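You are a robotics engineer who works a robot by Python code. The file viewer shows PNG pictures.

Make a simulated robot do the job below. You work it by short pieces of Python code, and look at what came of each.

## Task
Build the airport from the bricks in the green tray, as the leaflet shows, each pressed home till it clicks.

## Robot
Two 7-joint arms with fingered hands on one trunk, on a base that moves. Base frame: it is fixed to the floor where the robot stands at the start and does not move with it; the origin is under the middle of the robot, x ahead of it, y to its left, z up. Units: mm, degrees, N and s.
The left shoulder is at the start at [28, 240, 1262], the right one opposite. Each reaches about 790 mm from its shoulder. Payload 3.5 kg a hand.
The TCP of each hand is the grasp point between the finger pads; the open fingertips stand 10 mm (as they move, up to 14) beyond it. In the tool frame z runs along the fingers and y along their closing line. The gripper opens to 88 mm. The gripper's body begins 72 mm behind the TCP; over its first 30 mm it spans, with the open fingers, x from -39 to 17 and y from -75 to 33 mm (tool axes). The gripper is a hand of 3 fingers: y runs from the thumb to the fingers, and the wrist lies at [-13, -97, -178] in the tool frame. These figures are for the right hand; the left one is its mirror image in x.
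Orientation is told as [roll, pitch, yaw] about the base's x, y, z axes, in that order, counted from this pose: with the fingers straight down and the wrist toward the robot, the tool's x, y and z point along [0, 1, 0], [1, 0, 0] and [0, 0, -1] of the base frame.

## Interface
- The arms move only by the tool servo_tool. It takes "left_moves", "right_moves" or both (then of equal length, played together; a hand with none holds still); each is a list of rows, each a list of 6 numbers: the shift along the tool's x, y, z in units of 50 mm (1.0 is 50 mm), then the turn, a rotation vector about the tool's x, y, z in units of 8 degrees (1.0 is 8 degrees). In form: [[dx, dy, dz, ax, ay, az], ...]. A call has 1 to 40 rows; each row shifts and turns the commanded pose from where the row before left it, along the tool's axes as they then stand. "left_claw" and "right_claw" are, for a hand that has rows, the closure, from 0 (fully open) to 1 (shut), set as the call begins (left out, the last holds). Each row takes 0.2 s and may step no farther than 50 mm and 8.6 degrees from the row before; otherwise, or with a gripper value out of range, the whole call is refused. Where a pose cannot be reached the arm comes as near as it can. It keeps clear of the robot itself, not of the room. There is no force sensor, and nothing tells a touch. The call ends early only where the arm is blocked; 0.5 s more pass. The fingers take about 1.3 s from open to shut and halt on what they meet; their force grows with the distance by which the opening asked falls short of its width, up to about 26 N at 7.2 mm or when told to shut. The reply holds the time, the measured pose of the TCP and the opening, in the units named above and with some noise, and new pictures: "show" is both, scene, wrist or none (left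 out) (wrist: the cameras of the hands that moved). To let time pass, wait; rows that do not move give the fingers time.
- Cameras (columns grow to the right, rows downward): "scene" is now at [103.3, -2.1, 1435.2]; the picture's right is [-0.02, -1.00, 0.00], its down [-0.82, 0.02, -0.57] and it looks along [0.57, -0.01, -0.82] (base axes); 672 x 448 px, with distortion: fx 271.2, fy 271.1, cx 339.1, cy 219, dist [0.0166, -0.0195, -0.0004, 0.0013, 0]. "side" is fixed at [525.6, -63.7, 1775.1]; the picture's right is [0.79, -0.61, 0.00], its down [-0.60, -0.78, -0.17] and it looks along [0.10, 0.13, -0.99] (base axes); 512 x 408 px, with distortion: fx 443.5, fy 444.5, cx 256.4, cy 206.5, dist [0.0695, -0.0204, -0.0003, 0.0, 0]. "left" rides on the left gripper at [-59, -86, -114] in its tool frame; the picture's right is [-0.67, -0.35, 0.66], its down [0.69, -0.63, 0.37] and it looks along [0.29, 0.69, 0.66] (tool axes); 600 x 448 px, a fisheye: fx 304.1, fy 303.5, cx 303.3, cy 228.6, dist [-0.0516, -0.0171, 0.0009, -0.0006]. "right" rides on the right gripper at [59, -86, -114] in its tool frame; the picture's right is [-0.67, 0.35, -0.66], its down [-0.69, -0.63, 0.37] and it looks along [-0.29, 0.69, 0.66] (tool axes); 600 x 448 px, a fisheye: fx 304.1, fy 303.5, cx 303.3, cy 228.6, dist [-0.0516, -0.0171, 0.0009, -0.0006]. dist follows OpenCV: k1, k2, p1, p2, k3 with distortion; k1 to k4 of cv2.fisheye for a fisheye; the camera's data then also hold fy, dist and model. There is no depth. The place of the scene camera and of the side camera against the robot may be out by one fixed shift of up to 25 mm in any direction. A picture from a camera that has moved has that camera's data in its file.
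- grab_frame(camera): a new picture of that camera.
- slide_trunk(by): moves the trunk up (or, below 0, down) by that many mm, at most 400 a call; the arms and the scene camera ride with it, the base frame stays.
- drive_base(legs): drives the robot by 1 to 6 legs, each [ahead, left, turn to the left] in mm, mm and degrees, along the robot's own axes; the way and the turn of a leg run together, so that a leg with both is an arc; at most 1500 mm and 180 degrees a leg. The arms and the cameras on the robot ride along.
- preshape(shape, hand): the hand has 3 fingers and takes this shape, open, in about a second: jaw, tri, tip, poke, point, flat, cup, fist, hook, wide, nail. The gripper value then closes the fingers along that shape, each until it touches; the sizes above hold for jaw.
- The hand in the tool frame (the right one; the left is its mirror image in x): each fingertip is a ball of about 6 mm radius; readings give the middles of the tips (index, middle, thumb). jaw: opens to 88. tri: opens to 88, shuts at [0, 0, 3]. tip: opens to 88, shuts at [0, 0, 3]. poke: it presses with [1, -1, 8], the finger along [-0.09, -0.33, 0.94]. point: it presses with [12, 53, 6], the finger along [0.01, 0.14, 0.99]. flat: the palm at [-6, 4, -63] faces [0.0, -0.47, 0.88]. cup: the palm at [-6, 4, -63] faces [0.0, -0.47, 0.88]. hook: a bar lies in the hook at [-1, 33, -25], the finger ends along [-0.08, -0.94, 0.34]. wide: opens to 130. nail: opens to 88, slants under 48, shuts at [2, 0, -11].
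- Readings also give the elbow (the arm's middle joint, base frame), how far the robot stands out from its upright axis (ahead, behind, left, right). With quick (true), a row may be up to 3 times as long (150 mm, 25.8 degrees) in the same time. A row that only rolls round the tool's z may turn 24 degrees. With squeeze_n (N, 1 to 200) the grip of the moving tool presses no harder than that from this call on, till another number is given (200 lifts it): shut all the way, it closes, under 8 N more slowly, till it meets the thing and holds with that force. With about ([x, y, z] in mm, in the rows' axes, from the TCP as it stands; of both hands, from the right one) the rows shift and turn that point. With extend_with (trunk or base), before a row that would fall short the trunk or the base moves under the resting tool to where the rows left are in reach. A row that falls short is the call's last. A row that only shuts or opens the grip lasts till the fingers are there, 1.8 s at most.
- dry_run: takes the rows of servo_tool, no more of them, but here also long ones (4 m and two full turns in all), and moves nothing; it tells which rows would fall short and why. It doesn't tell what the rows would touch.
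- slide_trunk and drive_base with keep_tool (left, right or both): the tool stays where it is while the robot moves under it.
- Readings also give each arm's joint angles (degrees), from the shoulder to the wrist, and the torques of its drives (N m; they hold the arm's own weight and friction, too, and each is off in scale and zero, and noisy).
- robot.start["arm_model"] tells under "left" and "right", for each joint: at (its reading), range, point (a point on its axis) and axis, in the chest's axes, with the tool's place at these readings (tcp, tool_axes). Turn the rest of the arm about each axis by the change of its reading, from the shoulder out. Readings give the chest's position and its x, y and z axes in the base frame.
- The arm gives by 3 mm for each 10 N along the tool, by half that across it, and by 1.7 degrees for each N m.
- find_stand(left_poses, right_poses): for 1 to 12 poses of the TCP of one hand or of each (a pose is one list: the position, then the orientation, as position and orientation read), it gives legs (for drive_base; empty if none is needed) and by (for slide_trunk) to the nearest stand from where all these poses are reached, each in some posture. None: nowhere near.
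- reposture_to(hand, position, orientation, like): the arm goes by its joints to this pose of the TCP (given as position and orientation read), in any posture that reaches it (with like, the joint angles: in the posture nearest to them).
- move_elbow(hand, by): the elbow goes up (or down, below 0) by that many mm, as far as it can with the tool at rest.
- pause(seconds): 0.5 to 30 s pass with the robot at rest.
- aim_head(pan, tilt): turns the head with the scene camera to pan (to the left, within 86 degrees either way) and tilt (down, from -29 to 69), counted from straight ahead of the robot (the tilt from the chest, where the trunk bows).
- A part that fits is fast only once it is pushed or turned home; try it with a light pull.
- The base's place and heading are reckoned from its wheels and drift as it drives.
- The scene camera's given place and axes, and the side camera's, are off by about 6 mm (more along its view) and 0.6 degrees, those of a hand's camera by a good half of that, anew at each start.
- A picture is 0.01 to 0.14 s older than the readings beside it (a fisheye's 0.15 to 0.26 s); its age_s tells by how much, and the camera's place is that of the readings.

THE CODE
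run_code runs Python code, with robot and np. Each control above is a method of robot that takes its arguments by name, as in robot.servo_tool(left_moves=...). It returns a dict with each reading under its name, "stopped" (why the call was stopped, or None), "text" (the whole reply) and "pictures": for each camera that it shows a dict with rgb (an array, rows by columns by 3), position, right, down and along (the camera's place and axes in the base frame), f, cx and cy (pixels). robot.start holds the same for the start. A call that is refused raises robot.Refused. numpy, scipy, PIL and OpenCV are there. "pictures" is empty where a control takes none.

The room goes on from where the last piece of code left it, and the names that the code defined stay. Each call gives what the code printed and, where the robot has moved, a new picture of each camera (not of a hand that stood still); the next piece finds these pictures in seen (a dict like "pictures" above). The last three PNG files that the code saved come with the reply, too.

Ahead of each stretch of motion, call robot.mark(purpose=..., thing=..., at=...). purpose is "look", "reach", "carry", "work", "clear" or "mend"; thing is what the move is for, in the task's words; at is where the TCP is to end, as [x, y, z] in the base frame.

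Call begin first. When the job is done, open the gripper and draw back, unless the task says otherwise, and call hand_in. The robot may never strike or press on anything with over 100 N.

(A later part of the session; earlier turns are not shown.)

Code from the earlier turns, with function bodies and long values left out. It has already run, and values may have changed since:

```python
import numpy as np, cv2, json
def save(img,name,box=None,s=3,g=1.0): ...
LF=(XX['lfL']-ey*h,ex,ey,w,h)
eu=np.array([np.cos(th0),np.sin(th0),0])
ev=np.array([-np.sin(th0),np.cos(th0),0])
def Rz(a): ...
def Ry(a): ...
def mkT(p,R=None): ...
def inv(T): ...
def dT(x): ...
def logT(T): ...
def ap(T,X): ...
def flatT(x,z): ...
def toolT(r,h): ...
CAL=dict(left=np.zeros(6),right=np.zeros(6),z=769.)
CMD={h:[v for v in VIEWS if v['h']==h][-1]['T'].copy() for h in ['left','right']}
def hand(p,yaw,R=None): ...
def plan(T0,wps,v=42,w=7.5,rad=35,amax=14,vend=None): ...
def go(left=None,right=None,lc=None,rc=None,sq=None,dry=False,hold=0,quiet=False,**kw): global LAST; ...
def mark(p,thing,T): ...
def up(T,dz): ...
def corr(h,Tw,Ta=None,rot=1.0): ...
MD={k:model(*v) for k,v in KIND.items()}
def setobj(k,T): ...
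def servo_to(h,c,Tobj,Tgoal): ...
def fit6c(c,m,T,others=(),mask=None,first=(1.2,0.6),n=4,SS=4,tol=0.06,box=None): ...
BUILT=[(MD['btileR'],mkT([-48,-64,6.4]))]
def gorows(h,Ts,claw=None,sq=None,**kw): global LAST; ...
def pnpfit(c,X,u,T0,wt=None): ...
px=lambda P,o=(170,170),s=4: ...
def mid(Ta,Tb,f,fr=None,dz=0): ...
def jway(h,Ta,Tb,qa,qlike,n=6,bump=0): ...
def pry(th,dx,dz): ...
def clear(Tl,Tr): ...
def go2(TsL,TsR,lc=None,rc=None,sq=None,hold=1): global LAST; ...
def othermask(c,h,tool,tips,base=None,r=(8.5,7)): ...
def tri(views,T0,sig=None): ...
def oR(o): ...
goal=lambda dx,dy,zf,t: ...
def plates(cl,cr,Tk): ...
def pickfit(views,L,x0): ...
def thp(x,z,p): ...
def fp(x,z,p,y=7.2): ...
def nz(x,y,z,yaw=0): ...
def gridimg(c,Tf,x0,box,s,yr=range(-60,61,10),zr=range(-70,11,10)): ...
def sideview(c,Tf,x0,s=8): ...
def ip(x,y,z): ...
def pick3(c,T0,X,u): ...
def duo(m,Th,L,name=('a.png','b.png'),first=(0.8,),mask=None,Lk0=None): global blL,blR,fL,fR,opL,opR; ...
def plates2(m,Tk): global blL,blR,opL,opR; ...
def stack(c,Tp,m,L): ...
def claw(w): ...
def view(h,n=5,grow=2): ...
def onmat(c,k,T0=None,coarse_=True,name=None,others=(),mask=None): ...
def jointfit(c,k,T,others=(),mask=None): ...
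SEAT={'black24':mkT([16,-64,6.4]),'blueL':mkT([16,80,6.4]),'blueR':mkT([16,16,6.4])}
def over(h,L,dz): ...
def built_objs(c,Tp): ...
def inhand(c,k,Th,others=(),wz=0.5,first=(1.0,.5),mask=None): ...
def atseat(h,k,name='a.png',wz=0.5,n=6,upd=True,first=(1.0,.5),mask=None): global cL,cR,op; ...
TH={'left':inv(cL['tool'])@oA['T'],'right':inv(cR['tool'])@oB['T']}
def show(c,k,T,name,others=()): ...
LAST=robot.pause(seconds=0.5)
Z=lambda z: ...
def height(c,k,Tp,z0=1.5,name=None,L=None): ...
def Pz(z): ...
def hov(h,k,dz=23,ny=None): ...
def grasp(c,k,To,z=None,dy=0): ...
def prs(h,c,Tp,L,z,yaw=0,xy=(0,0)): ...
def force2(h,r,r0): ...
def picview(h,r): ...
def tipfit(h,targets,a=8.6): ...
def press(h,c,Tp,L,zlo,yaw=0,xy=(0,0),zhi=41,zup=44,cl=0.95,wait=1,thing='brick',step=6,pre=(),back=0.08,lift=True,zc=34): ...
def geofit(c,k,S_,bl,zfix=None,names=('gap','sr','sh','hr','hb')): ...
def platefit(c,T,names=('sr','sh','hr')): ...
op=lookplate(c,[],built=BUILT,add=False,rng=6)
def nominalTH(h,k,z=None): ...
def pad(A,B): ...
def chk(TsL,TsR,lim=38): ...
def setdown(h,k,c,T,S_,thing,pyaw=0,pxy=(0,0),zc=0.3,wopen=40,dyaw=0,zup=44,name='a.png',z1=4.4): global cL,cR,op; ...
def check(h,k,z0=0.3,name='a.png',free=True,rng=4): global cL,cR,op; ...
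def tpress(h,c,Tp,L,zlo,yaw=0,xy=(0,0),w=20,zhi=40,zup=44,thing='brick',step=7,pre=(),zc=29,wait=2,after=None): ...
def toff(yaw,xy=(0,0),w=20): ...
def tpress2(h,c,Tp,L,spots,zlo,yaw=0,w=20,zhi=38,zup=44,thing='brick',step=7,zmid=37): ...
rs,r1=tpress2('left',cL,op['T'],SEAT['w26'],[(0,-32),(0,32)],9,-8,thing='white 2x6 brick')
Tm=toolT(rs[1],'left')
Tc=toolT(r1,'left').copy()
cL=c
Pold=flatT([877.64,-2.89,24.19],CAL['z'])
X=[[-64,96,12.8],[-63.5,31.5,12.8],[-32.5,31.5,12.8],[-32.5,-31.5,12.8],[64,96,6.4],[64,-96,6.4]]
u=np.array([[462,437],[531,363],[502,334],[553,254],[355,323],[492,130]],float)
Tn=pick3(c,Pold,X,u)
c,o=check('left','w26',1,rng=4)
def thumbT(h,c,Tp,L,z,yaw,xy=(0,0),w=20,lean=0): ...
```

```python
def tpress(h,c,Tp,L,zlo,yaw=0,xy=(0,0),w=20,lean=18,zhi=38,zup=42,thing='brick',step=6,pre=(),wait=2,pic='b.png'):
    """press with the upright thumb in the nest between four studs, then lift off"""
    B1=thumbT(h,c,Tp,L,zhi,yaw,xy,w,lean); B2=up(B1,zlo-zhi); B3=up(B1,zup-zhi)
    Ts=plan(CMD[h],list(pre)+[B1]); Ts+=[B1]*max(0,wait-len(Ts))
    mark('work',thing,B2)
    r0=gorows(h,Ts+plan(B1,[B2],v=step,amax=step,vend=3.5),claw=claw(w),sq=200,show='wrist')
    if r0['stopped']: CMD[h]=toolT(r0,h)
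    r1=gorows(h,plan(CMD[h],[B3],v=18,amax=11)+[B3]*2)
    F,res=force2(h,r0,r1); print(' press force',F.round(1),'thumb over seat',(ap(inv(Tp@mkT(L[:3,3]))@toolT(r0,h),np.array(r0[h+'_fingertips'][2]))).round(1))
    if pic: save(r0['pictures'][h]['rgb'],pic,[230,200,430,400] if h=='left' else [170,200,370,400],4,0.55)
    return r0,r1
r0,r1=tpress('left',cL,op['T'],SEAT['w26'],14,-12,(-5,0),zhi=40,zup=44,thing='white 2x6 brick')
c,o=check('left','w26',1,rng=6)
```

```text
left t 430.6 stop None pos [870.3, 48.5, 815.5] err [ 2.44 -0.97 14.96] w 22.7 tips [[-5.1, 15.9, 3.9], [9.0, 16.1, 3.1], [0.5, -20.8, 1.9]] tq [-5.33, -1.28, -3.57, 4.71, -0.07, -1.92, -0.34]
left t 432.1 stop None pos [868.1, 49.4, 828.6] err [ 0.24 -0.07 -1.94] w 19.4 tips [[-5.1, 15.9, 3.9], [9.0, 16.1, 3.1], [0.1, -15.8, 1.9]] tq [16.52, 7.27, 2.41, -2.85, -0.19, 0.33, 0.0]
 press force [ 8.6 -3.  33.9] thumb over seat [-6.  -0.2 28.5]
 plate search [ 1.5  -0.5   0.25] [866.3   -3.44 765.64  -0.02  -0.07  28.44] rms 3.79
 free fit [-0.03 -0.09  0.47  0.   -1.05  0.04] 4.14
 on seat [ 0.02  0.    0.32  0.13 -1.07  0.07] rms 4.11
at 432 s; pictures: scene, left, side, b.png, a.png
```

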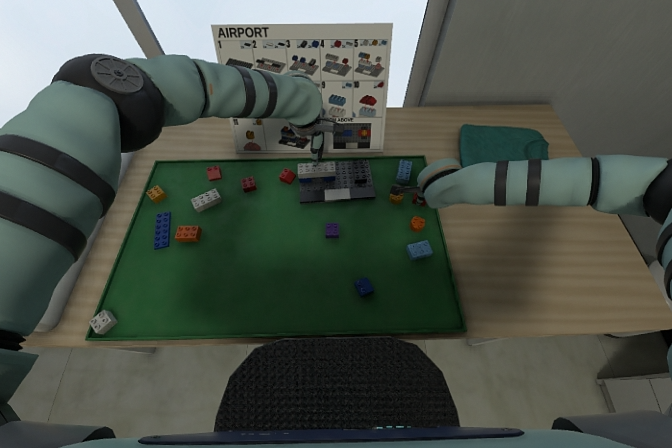

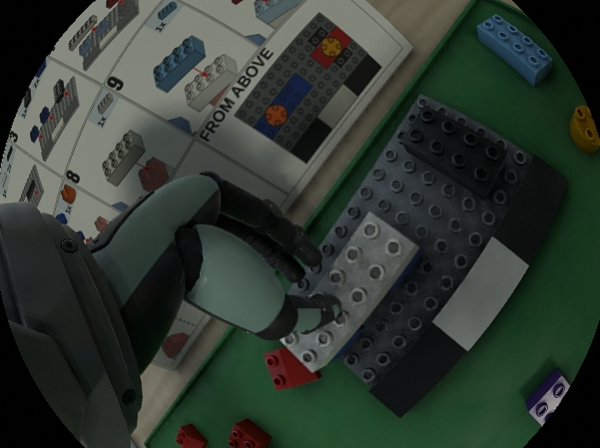

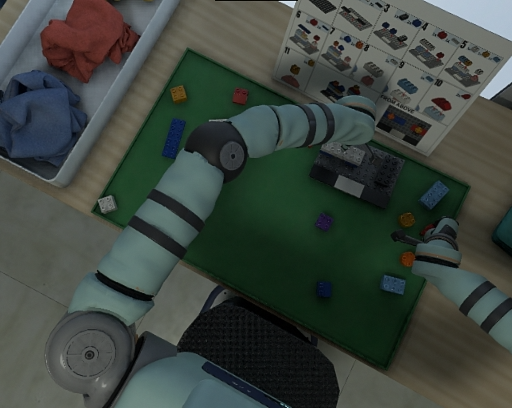

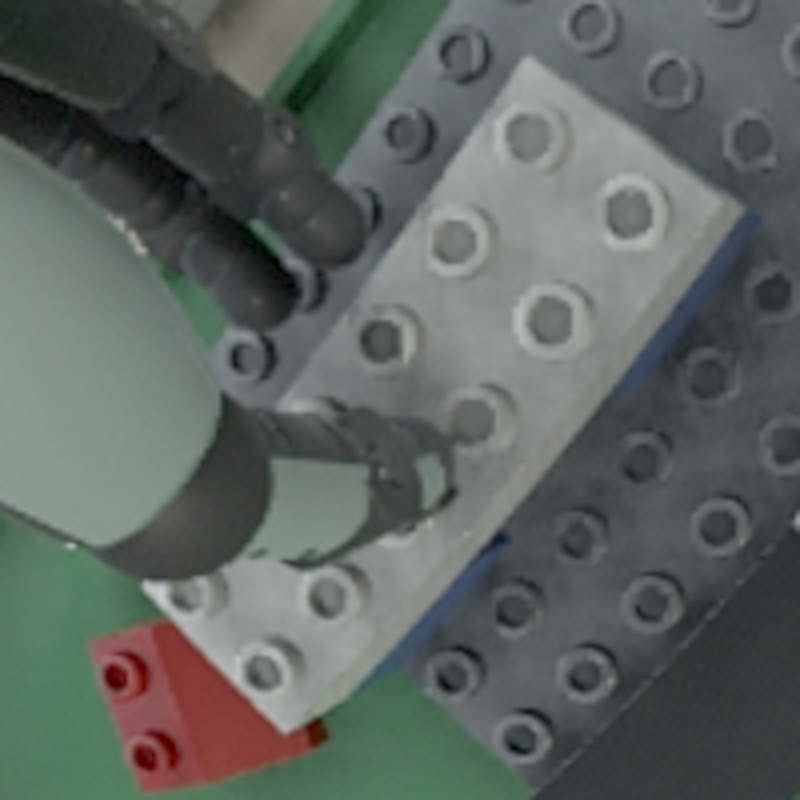

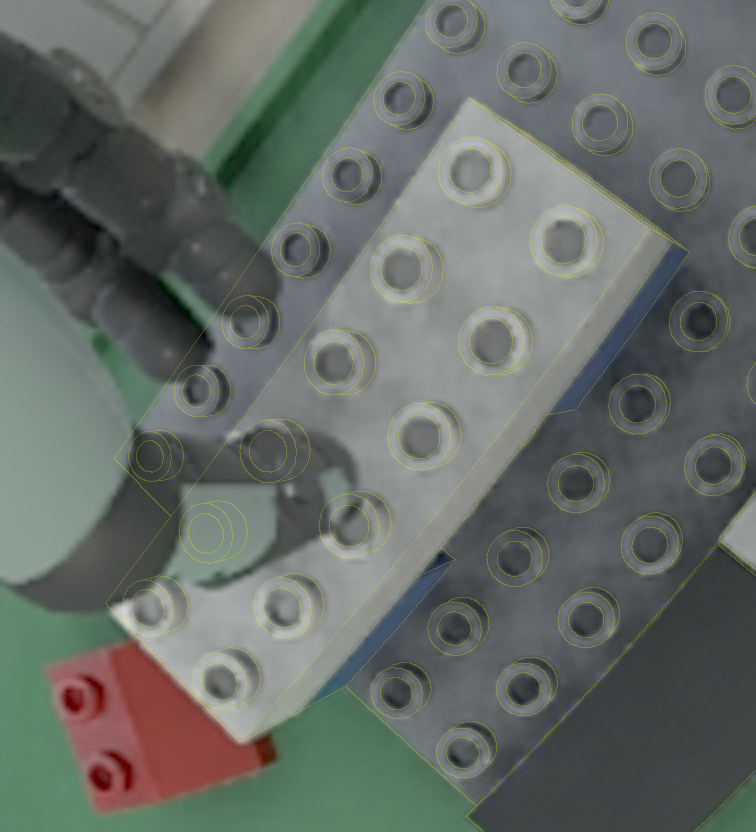

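```python
r0,r1=tpress('left',cL,op['T'],SEAT['w26'],12,-12,(5.5,0),lean=11,zhi=38,zup=44,thing='white 2x6 brick')
c,o=check('left','w26',0.2,rng=6)
for k in ('black24','blueR'): height(c,k,op['T'],0.2)
```

```text
left t 434.3 stop None pos [878.1, 53.3, 816.8] err [ 0.14 -0.57 14.28] w 21.4 tips [[-5.1, 15.9, 3.9], [9.0, 16.1, 3.1], [-0.1, -16.8, 1.9]] tq [-1.32, -1.1, -2.43, 5.35, 0.31, -1.34, -0.27]
left t 435.4 stop None pos [878.9, 54.1, 833.4] err [ 0.94  0.23 -1.12] w 17.4 tips [[-5.1, 15.9, 3.9], [9.0, 16.1, 3.1], [0.4, -16.9, 2.6]] tq [15.69, 6.08, 2.63, -3.08, -0.2, 0.29, 0.01]
 press force [ 8.  -1.6 26.5] thumb over seat [ 5.  -0.3 27. ]
 plate search [0.5 1.  0. ] [866.03  -2.65 766.79   0.1   -0.12  28.4 ] rms 3.73
 free fit [-0.04 -0.04  0.04  0.2   0.47  0.08] 4.22
 on seat [ 0.02  0.   -0.06  0.28  0.38  0.09] rms 4.24
 on seat [-0.01 -0.01 -0.08 -0.05 -0.29  0.02] rms 4.53
 on seat [ 0.   -0.   -0.24 -0.86 -0.61 -0.01] rms 6.98
at 435 s; pictures: scene, left, side, b.png, a.png
```

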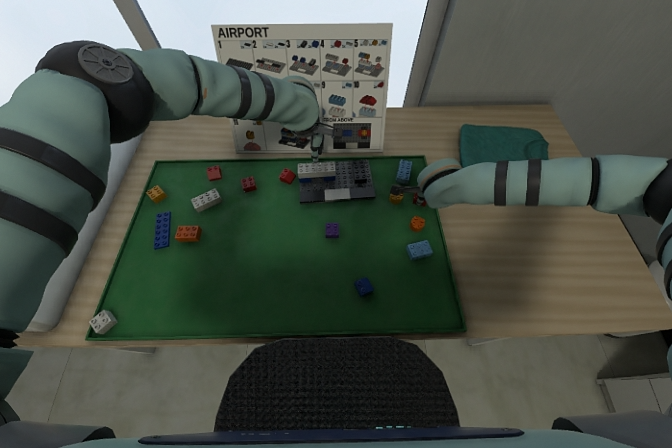

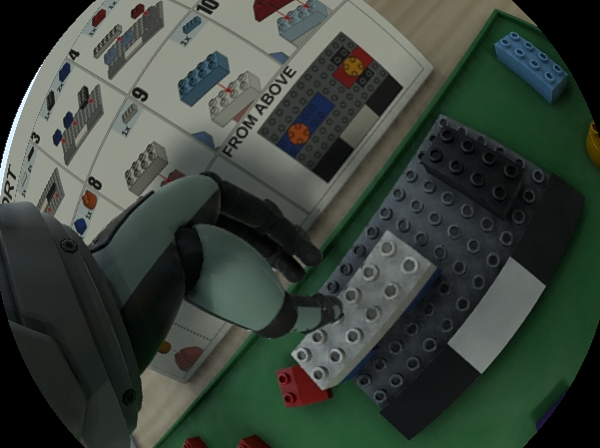

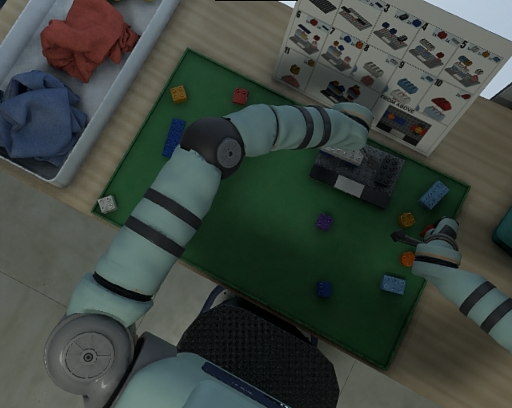

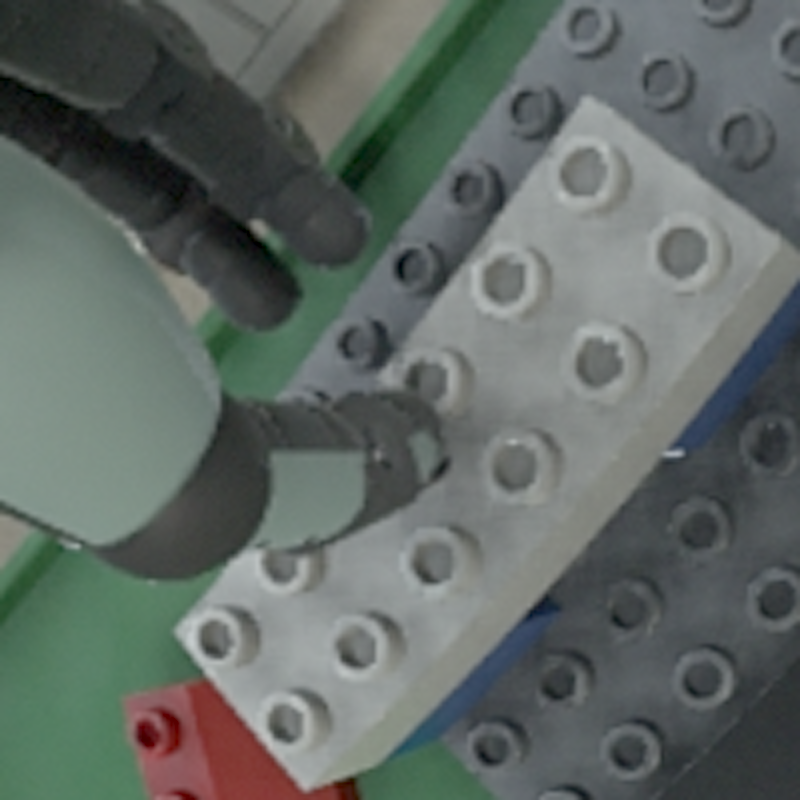

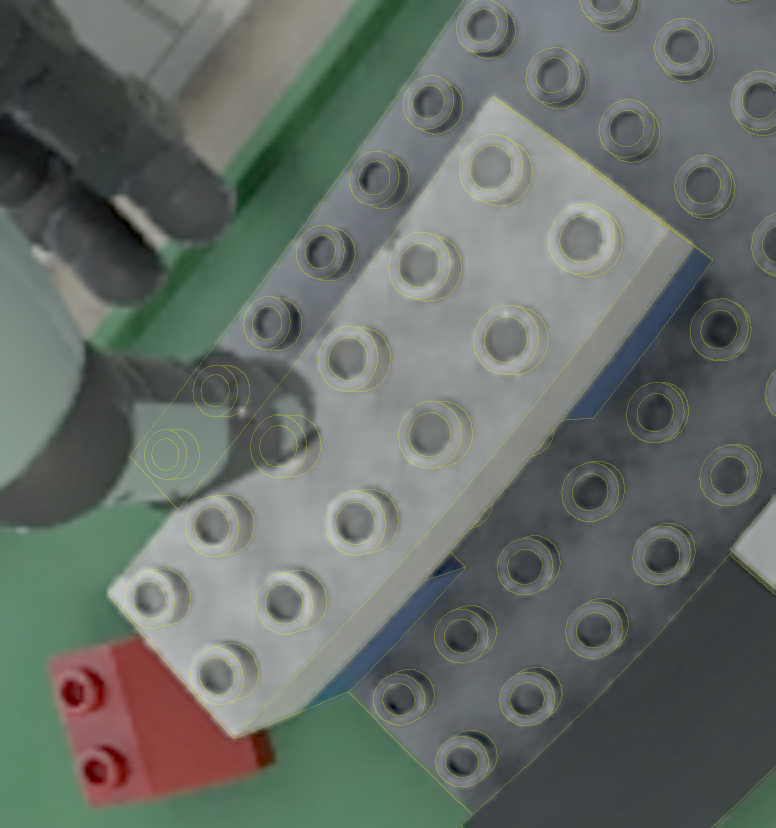

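```python
BUILT.append((MD['w26'],SEAT['w26']))
print(LAST['right_width'],LAST['right_fingertips'])
cR=view('right',6,1); TH['right']=nominalTH('right','redB')
cands=[fit6c(cR,MD['redB'],cR['tool']@TH['right']@dT([0,y_,0,0,0,a_]),first=(2,1,.5)) for y_,a_ in ((0,0),(0,-10),(0,10))]
for o_ in cands: print(logT(inv(cR['tool']@TH['right'])@o_['T']),round(o_['rms'],2))
best=min(cands,key=lambda o:o['rms']); show(cR,'redB',best['T'],'a.png'); print(logT(best['T']), ap(inv(best['T'])@cR['tool'],LAST['right_fingertips']).round(1))
```

```text
20.0 [[5.0, 16.7, 3.5], [-9.1, 16.4, 2.9], [-1.1, -18.5, 2.4]]
[-0.47 -2.14 -0.52 -1.6   0.46  4.78] 3.18
[-6.06  1.49  5.1  -4.45  6.45 -6.21] 4.42
[-0.47 -2.14 -0.52 -1.61  0.46  4.81] 3.18
[ 898.96 -224.25  766.44   -1.38    0.3     5.78] [[ 17.8   7.6  11.9]
 [ 17.3  -6.5  12.1]
 [-17.5   2.1  12.5]]
at 435 s; pictures: a.png
```

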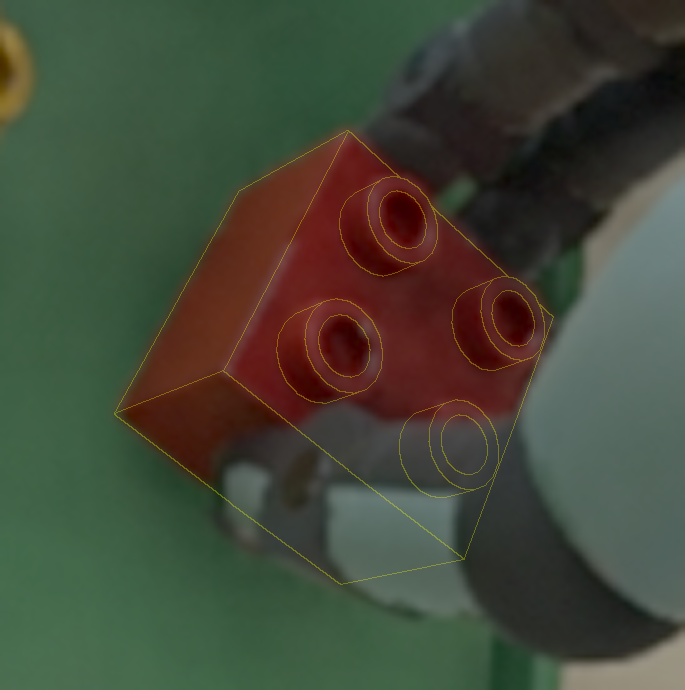

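```python
TH['right']=inv(cR['tool'])@best['T']
HL=hov('left','w22',24)
W,qb,e=jway('left',CMD['left'],HL,np.array(LAST['left_joint angles']),np.array([69,105,-128,119,16,17,23.]),n=6,bump=22); print(qb.round(),e)
W=W[:-1]+[up(HL,12),HL] if False else W
TsL=plan(CMD['left'],W)
print([np.round(T_[:3,3]) for T_ in W])
HR=corr('right',over('right',SEAT['redB'],9.5),Ta=cR['tool'])
U=up(CMD['right'],36)
TsR=plan(CMD['right'],[U],v=14,amax=8)
print(chk(TsL,TsR))
```

```text
[  70.  112. -130.  112.   11.   27.   29.] 0.0033440598402249173
[array([835., 169., 820.]), array([759., 258., 804.]), array([661., 313., 791.]), array([553., 333., 785.]), array([447., 319., 788.]), array([354., 277., 805.])]
clear [127. 140. 169. 205. 241. 279. 316. 353. 390. 426. 460. 485. 504. 521. 538. 553. 565. 571. 573.]
['every row is in reach', 'left fingertips at the last pose, as now bent (base frame): [[367.0, 266.0, 793.0], [372.0, 279.0, 794.0], [338.0, 282.0, 793.0]]', 'right fingertips at the last pose, as now bent (base frame): [[916.0, -215.0, 813.0], [916.0, -230.0, 813.0], [881.0, -224.0, 814.0]]']
left minz [47. 45. 42. 38. 33. 28. 23. 19. 14. 10.  8.  6.  5.  7. 10. 16. 23. 28. 30.]
right minz [ 8. 21. 34. 39. 39. 39. 39. 39. 39. 39. 39. 39. 39. 39. 39. 39. 39. 39. 39.]
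True
at 435 s; pictures: scene, side
```

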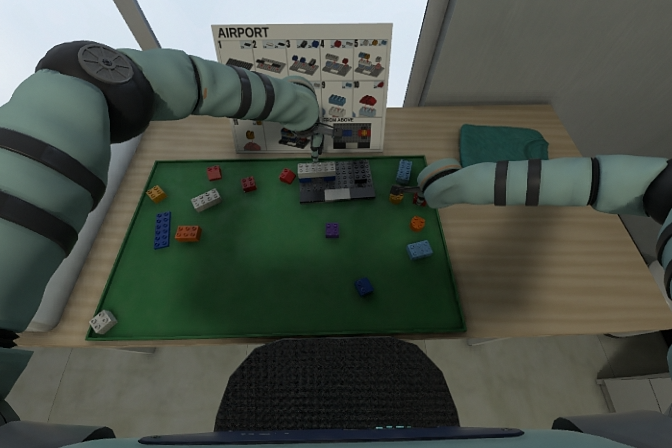

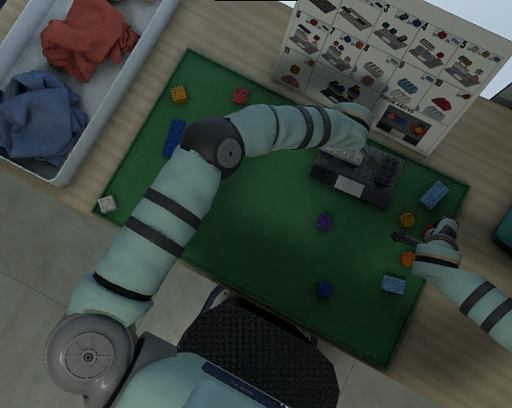

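```python
W,qb,e=jway('left',CMD['left'],HL,np.array(LAST['left_joint angles']),np.array([69,105,-128,119,16,17,23.]),n=6,bump=66)
TsL=plan(CMD['left'],W)
TsR=plan(CMD['right'],[U,mid(U,HR,.85,dz=12),HR],v=22,amax=8,rad=16)
TsR=[CMD['right']]*2+TsR
print([round(ap(T_@TH['right'],[0,0,0])[2]-CAL['z']) for T_ in TsR])
assert chk(TsL,TsR)
mark('carry','red 2x2 brick',HR)
r=go2(TsL,TsR,lc=claw(38),hold=2); print(r['right_fingertips'])
c,T,S_=atseat('right','redB')
cL=view('left',6,1); oW=onmat(cL,'w22',name='b.png')
```

```text
[-3, -3, 3, 16, 31, 35, 37, 38, 40, 42, 43, 40, 34, 32]
clear [130. 148. 177. 210. 239. 261. 283. 304. 328. 352. 367. 376. 392. 411. 434. 456. 474. 485. 489.]
['every row is in reach', 'left fingertips at the last pose, as now bent (base frame): [[367.0, 266.0, 793.0], [372.0, 279.0, 794.0], [338.0, 282.0, 793.0]]', 'right fingertips at the last pose, as now bent (base frame): [[921.0, -37.0, 813.0], [927.0, -50.0, 813.0], [893.0, -58.0, 814.0]]']
left minz [49. 51. 54. 57. 59. 60. 60. 59. 56. 53. 49. 45. 41. 37. 33. 31. 30. 30. 30.]
right minz [ 3.  3.  9. 22. 37. 41. 43. 44. 46. 47. 49. 45. 40. 37. 37. 37. 37. 37. 37.]
left t 440.8 stop None pos [353.8, 278.4, 795.8] err [ 0.15  0.95 -8.76] w 33.8 elb [101.1, 235.0, 1198.2] q [-54.1, 92.0, 8.3, 109.2, 158.3, -27.0, -93.7]
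right t 440.8 stop None pos [907.6, -46.1, 817.4] err [-2.54  1.93  4.33] w 20.0 elb [784.1, -371.6, 1100.5] q [78.8, 33.2, -86.7, 77.7, 59.4, -63.8, 96.6]
[[4.1, 16.7, 2.9], [-9.1, 16.4, 2.9], [-1.1, -18.5, 2.4]]
 plate search [ 0.   -0.5   0.75] [866.33  -4.17 766.21  -0.13  -0.01  28.39] rms 3.26
 in hand: fit vs before [-10.2    6.05   9.55   5.14   7.2   -1.08] rms 5.0
 rel seat [-7.32  8.2  15.65  4.91  7.4  -1.27] | by hold [-0.38  4.56 10.82 -0.24  0.21 -0.17]
  w22 moved [ 2.38 -0.97 -0.1 ] rms 4.1 tips rel part [ 23.7  -5.7  26.3  24.6   8.2  27.  -27.3   2.3  26.3]
at 441 s; pictures: scene, right, left, side, a.png, b.png
```

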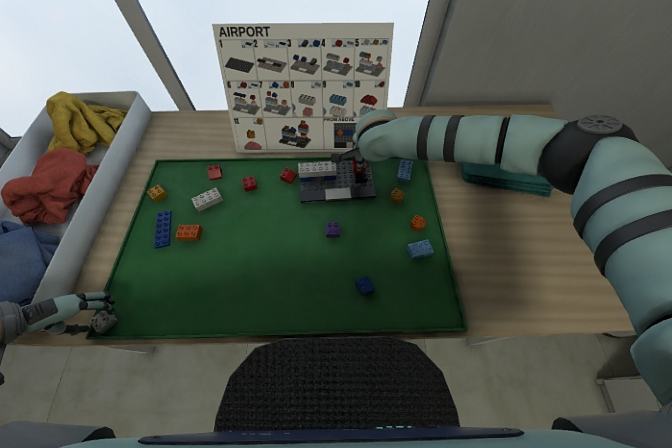

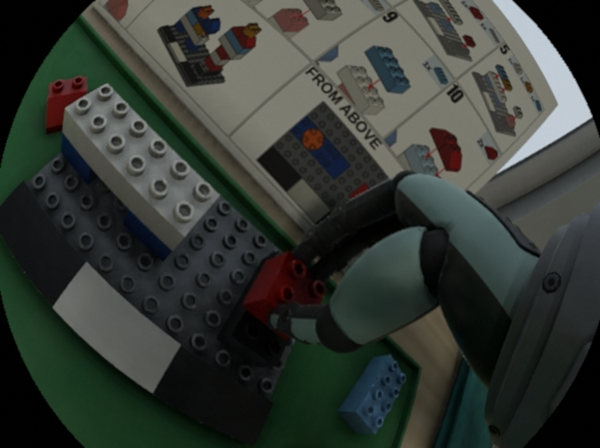

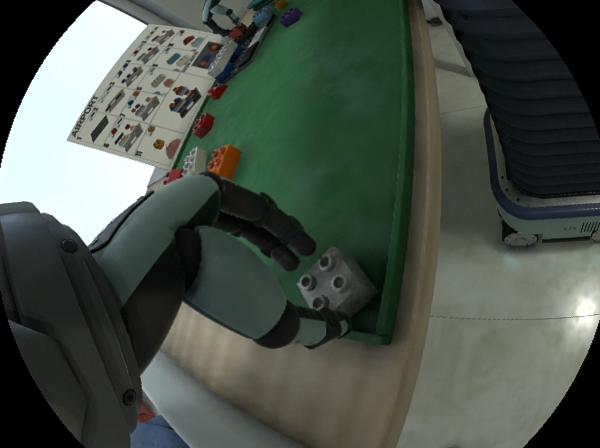

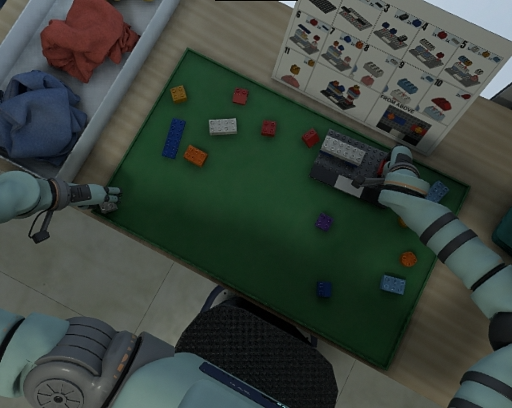

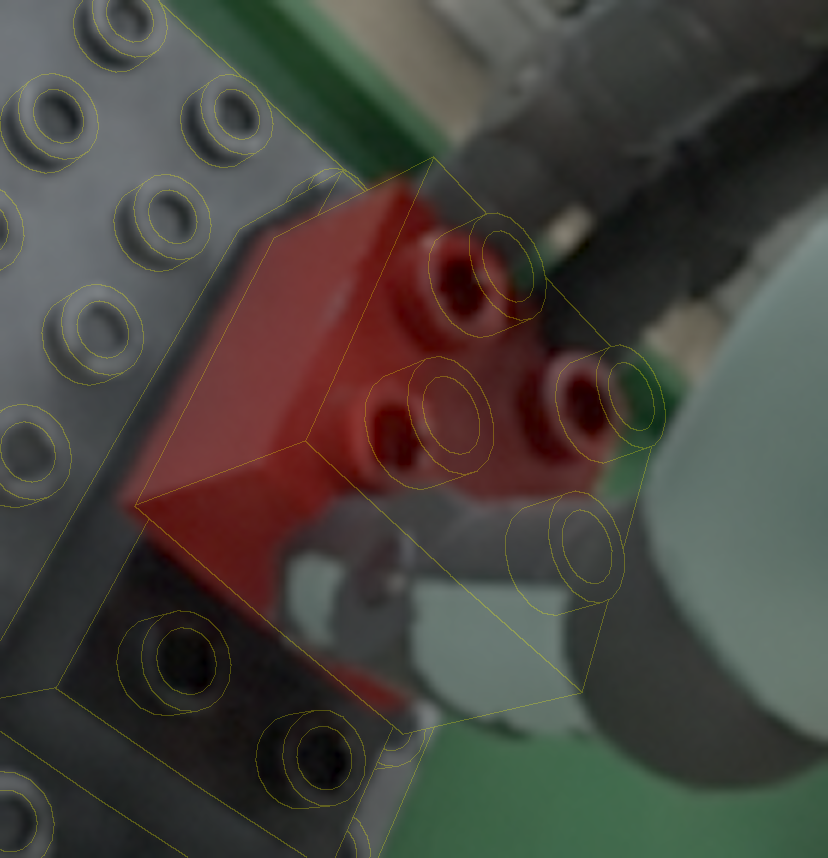

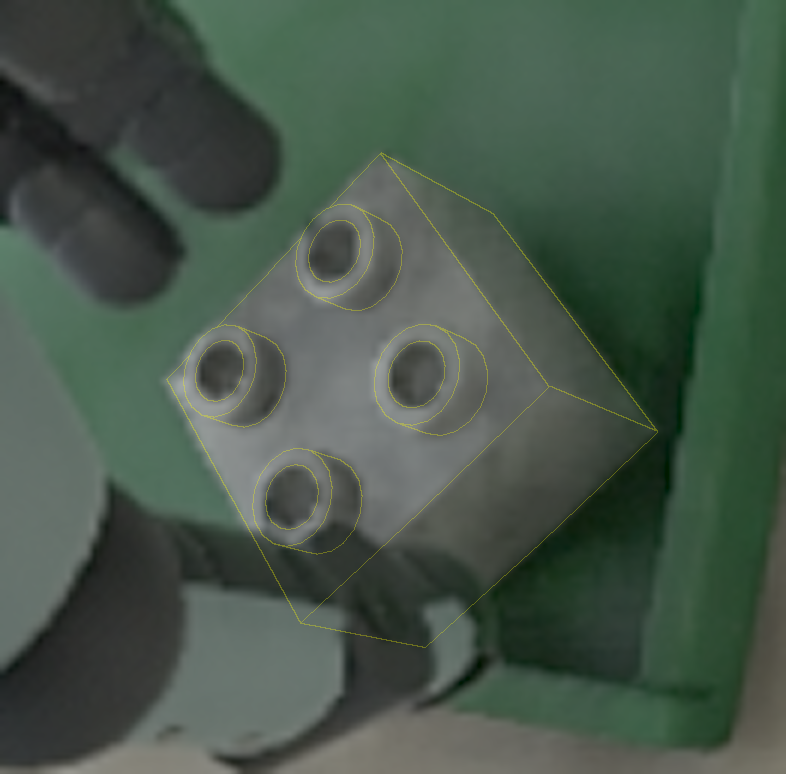

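```python
setobj('plate',op['T'])
c=view('right',4,1); cR=c
Th0=inv(c['tool'])@(c['tool']@nominalTH('right','redB'))
T0=c['tool']@nominalTH('right','redB')@dT([-0.5,-2,-0.5,-1.6,0.5,4.8])
bl=built_objs(c,op['T'])
cands=[fit6c(c,MD['redB'],T0@dT(x_),others=bl,first=(1.5,1,.5)) for x_ in ((0,0,-3,0,0,0),(0,1,-3,-5,0,0),(0,2,-2,5,0,0))]
for o_ in cands: print(logT(inv(T0)@o_['T']),round(o_['rms'],2),logT(inv(S_)@o_['T']))
best=min(cands,key=lambda o:o['rms']); show(c,'redB',best['T'],'a.png',bl)
print(ap(inv(best['T'])@c['tool'],LAST['right_fingertips']).round(1))
```

```text
[-6.3   3.95  3.75  3.66  2.44 -0.08] 4.84 [-6.67  8.69 14.59  3.42  2.68 -0.27]
[-6.27  2.98  3.24 -7.64  6.27 -2.04] 5.73 [-6.64  7.72 14.09 -7.87  6.53 -2.21]
[-6.43  4.05  3.95  3.77  2.57 -0.09] 4.91 [-6.8   8.79 14.79  3.53  2.81 -0.28]
[[ 23.7   3.2   9.5]
 [ 23.2 -10.   10. ]
 [-11.5  -1.5   8.4]]
at 441 s; pictures: a.png
```

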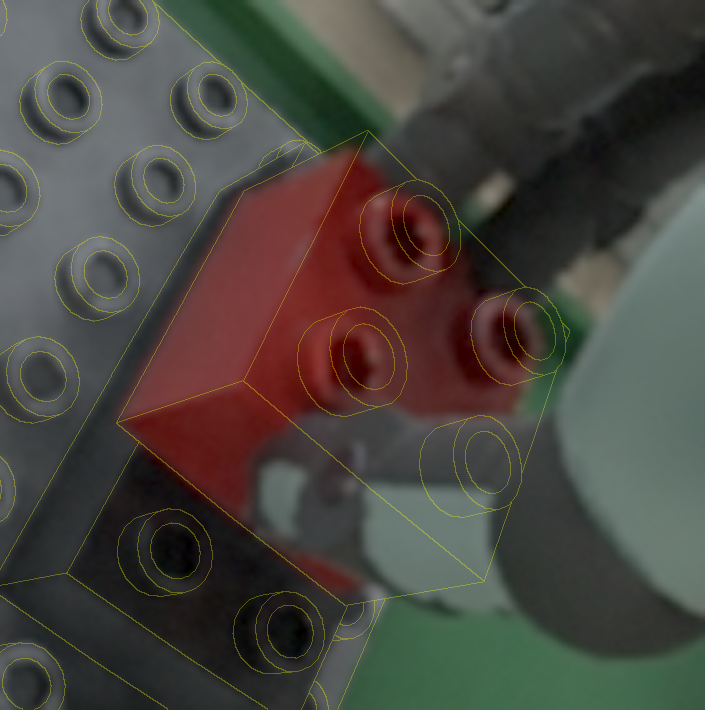

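```python
save(c['rgb'],'a.png',[230,235,345,350],8,0.5)
```

```text
at 441 s; pictures: a.png
```

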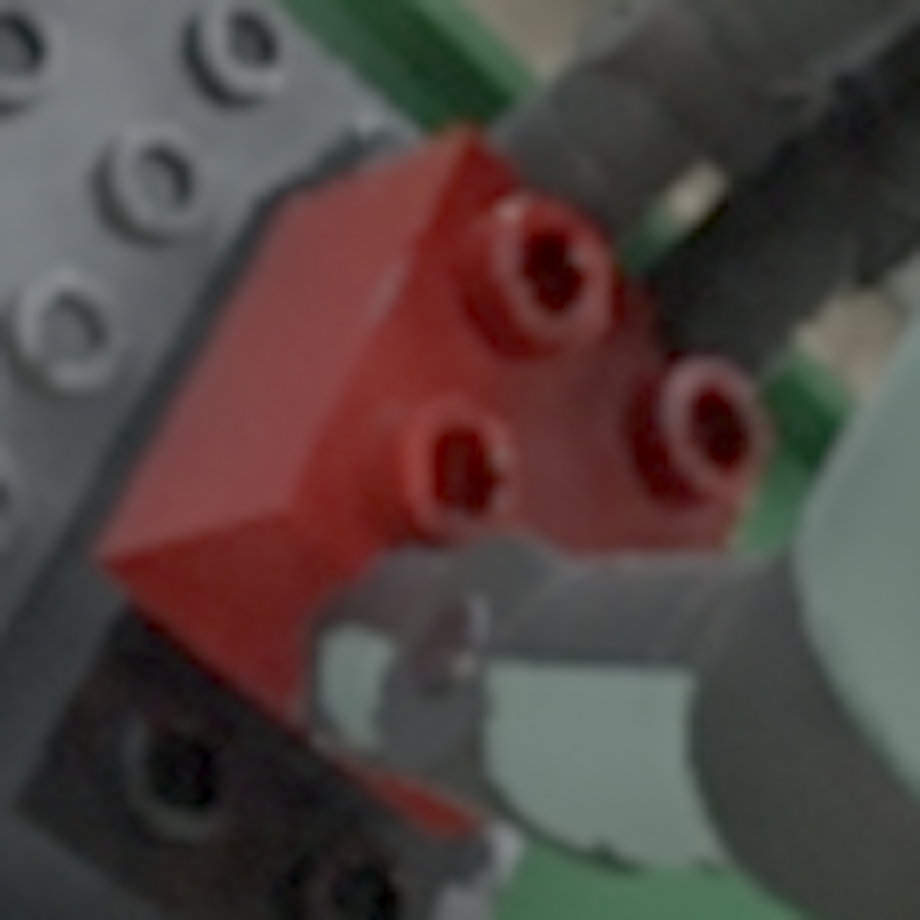

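```python
H=15.6
X=[[H,H,19.2],[-H,H,19.2],[-H,H,0],[H,H,0],[-H,-H,0],[8,8,23.5],[-8,8,23.5],[8,-8,23.5]]
u=px([[465,122],[285,512],[92,560],[290,205],[455,838],[548,270],[462,468],[715,425]],(230,235),8)
Tp_=pnpfit(c,X,u,T0); print(logT(inv(T0)@Tp_))
o_=fit6c(c,MD['redB'],Tp_,others=bl,first=(.5,)); print(logT(inv(T0)@o_['T']),o_['rms'],logT(inv(S_)@o_['T']))
show(c,'redB',o_['T'],'a.png',bl); print(ap(inv(o_['T'])@c['tool'],LAST['right_fingertips']).round(1),ap(inv(Tp_)@c['tool'],LAST['right_fingertips']).round(1))
```

```text
res [ 0.1  0.2 -1.1 -0.3  0.6  0.9 -0.4  0.8 -1.2 -0.9  0.7 -0.3  0.4  0.2  0.9 -0.5]
[-1.34  0.8  -4.7   2.85  0.96  1.1 ]
[-1.64  1.37 -4.82  4.43  0.59  0.64] 3.0646770748347127 [-2.06  6.06  6.02  4.2   0.83  0.46]
[[ 19.3   6.3  17. ]
 [ 18.7  -6.9  17.7]
 [-16.    2.1  17. ]] [[ 19.    6.2  17.2]
 [ 18.2  -6.9  17.5]
 [-16.4   2.3  16.8]]
at 441 s; pictures: a.png
```

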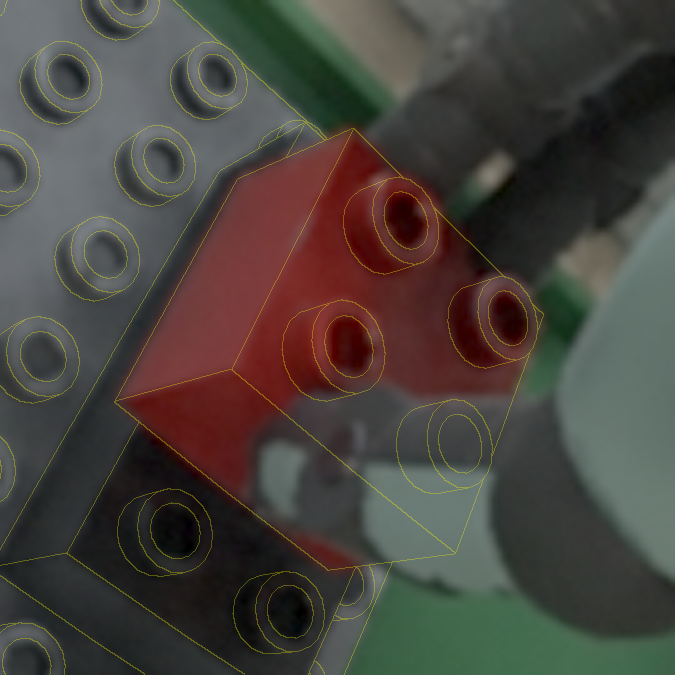

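```python
T=o_['T'].copy(); d=ap(T,[0,0,10.])-c['position']; d/=np.linalg.norm(d); T[:3,3]+=d*1.2
print(logT(inv(S_)@T)); TH['right']=inv(c['tool'])@T
A1=servo_to('right',c,T,S_@mkT([0,0,5.0]))
mark('carry','red 2x2 brick',A1)
r=gorows('right',[mid(CMD['right'],A1,.5),A1,A1])
c,T,S_=atseat('right','redB',wz=0.2,n=4)
```

```text
[-1.45  5.59  5.09  4.2   0.83  0.46]
right t 442.3 stop None pos [909.8, -51.0, 817.1] err [-3.32  0.07  4.28] w 19.5 tips [[4.5, 17.3, 3.6], [-9.1, 16.4, 2.9], [-1.1, -18.5, 2.4]] tq [13.42, 3.43, 1.81, 0.08, -0.08, -0.18, -0.11]
 plate search [0.5 0.  0. ] [865.93  -4.51 767.06  -0.05  -0.02  28.48] rms 3.45
 in hand: fit vs before [-0.43  1.11  0.13  2.27  0.76  0.35] rms 3.4
 rel seat [-0.16  0.12  3.78  2.61  0.61  0.35] | by hold [ 0.24 -0.97  3.67  0.34 -0.16 -0.01]
at 442 s; pictures: scene, right, side, a.png
```

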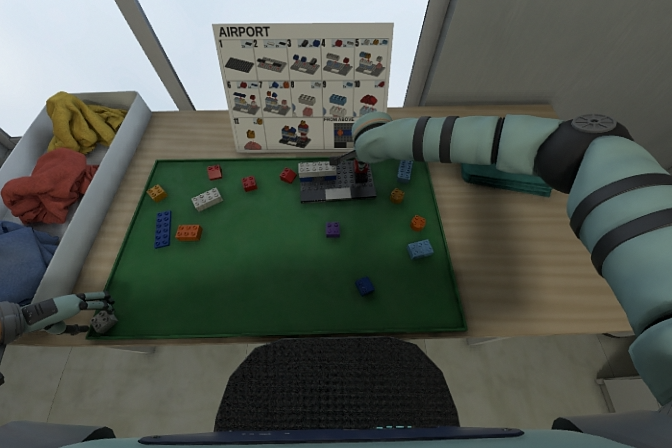

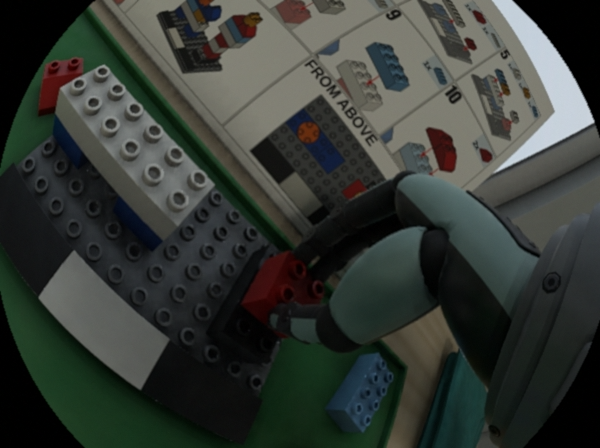

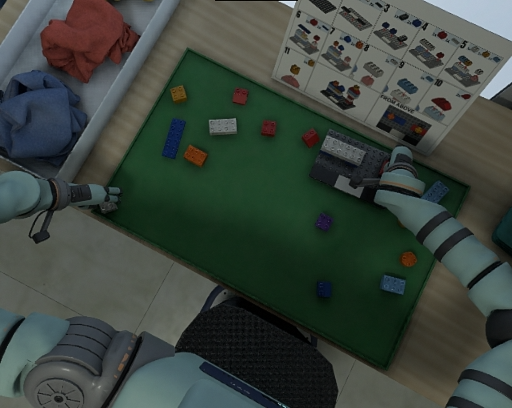

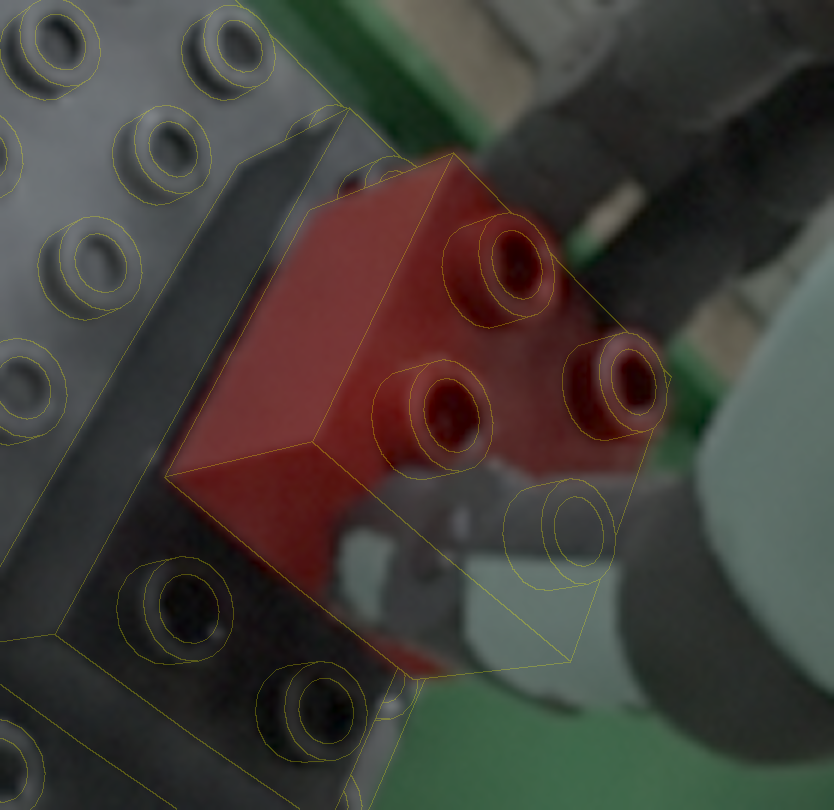

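```python
def setdown(h,k,c,T,S_,thing,pyaw=0,pxy=(0,0),zc=0.3,wopen=40,dyaw=0,zup=44,name='a.png',z1=4.4,lean=11,w=20,A4=None,z0=2.3):
    """push the held part lightly on its studs, let go, rise to pressing height, look"""
    A1=servo_to(h,c,T,S_@mkT([0,0,z1],Rz(dyaw))); A2=servo_to(h,c,T,S_@mkT([0,0,zc],Rz(dyaw))); rh=LAST
    A3=up(A2,3)
    if A4 is None: A4=thumbT(h,c,op['T'],SEAT[k],zup,pyaw,pxy,w,lean)
    Ts2=[A3,A3,A3]+plan(A3,[up(A3,17),A4],rad=6)+[A4]*2
    mark('carry',thing,A2)
    ra=gorows(h,[A1,mid(A1,A2,.5),A2,A2])
    mark('clear',thing,A4)
    rb=gorows(h,Ts2,claw=claw(wopen))
    print(' set force',force2(h,ra,rh)[0].round(1))
    return check(h,k,z0,name)
c,o=setdown('right','redB',c,T,S_,'red 2x2 brick',4,zc=-0.7,z1=3.0)
```

```text
right t 443.2 stop None pos [909.4, -49.8, 814.7] err [-3.3   0.59  6.45] w 19.5 tips [[4.5, 17.3, 3.6], [-9.1, 16.4, 2.9], [-1.1, -18.5, 2.4]] tq [10.9, 2.76, 0.52, -0.46, 0.45, -0.35, -0.11]
right t 445.3 stop None pos [925.1, -44.2, 831.8] err [-2.03  0.39  2.68] w 39.2 tips [[4.9, 26.0, 5.0], [-10.2, 25.4, 4.2], [0.0, -27.6, 2.4]] tq [15.43, 3.75, 1.8, 0.27, -0.1, -0.02, -0.03]
 set force [1.  1.  3.8]
 plate search [-0.5   0.    0.25] [865.9   -5.05 766.65  -0.16  -0.11  28.22] rms 3.01
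 free fit [-0.62  0.52  4.46  1.63 -0.52  0.06] 2.98
 on seat [-0.02  0.02  3.11  1.6  -0.96  0.01] rms 3.14
at 445 s; pictures: scene, right, side, a.png
```

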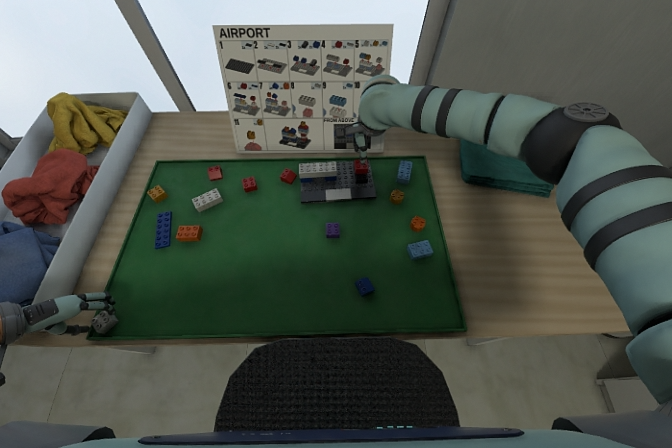

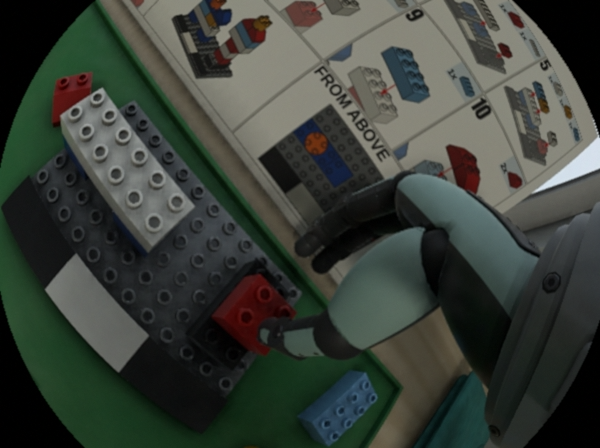

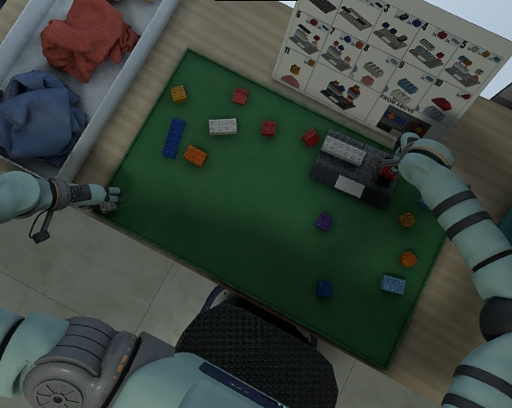

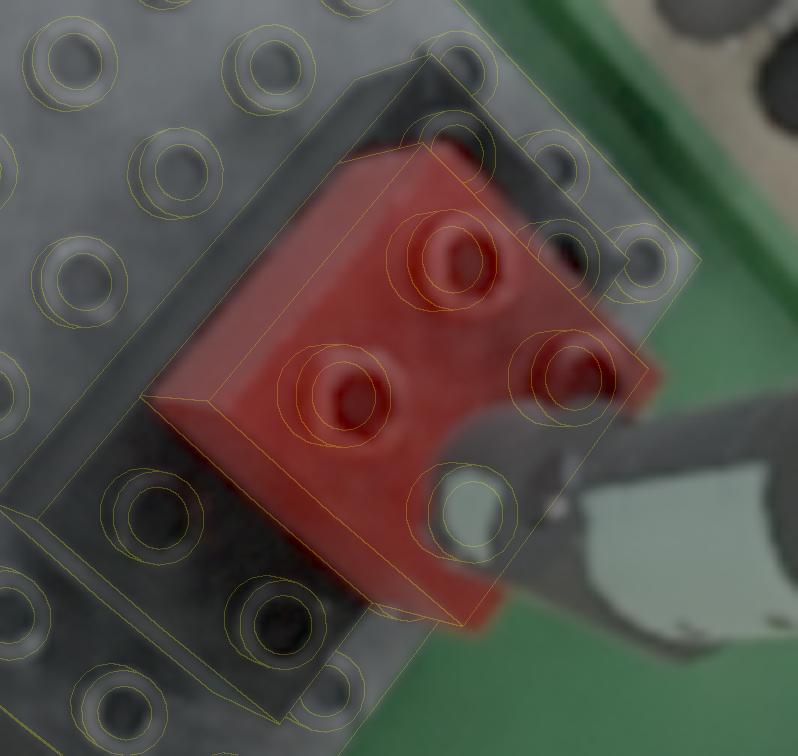

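```python
r0,r1=tpress('right',cR,op['T'],SEAT['redB'],13,4,(0,0),lean=11,zhi=40,zup=44,thing='red 2x2 brick',pic=None)
c,o=check('right','redB',0.2,rng=6)
cL=view('left',8,1); oW=onmat(cL,'w22',coarse_=False)
print('left err now',toolT(LAST,'left')[:3,3]-CMD['left'][:3,3])
o6=fit6c(cL,MD['w22'],oW['T']); print('free',logT(inv(oW['T'])@o6['T']),o6['rms'])
print(eu[:2]@oW['T'][:2,3],ev[:2]@oW['T'][:2,3])
save(cL['rgb'],'b.png',[280,230,420,370],7,0.5)
```

```text
right t 447.1 stop None pos [924.4, -44.4, 816.4] err [-2.71  0.59 18.11] w 21.8 tips [[4.8, 16.0, 3.2], [-8.4, 16.2, 2.5], [0.1, -18.4, 2.4]] tq [-2.45, -0.68, -4.24, 0.48, 0.87, -1.13, -0.23]
right t 448.6 stop None pos [924.6, -46.7, 832.6] err [-2.51 -1.71  3.31] w 22.0 tips [[4.8, 16.0, 3.2], [-8.4, 16.2, 2.5], [0.1, -18.4, 2.4]] tq [15.79, 3.52, 1.8, 0.1, -0.02, -0.06, -0.05]
 press force [ 2.3 -0.2 26.8] thumb over seat [-1.5  0.4 25.2]
 plate search [0.   0.5  0.25] [865.5   -5.   767.22  -0.09  -0.2   28.24] rms 3.09
 free fit [-0.34  0.52  1.34  0.11  0.13  0.07] 2.97
 on seat [-0.02  0.04  0.54 -0.34 -0.07 -0.02] rms 3.06
  w22 moved [ 0.9  -0.52  0.05] rms 4.1 tips rel part [ 25.9  -6.6  26.4  26.9   7.3  27.2 -25.    1.5  26.4]
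left err now [ 1.15 -0.35 -8.66]
free [-0.   -0.1   0.38  0.17 -0.69 -0.02] 3.632080772160136
437.8390707310763 105.18313826851166
at 449 s; pictures: scene, right, side, a.png, b.png
```

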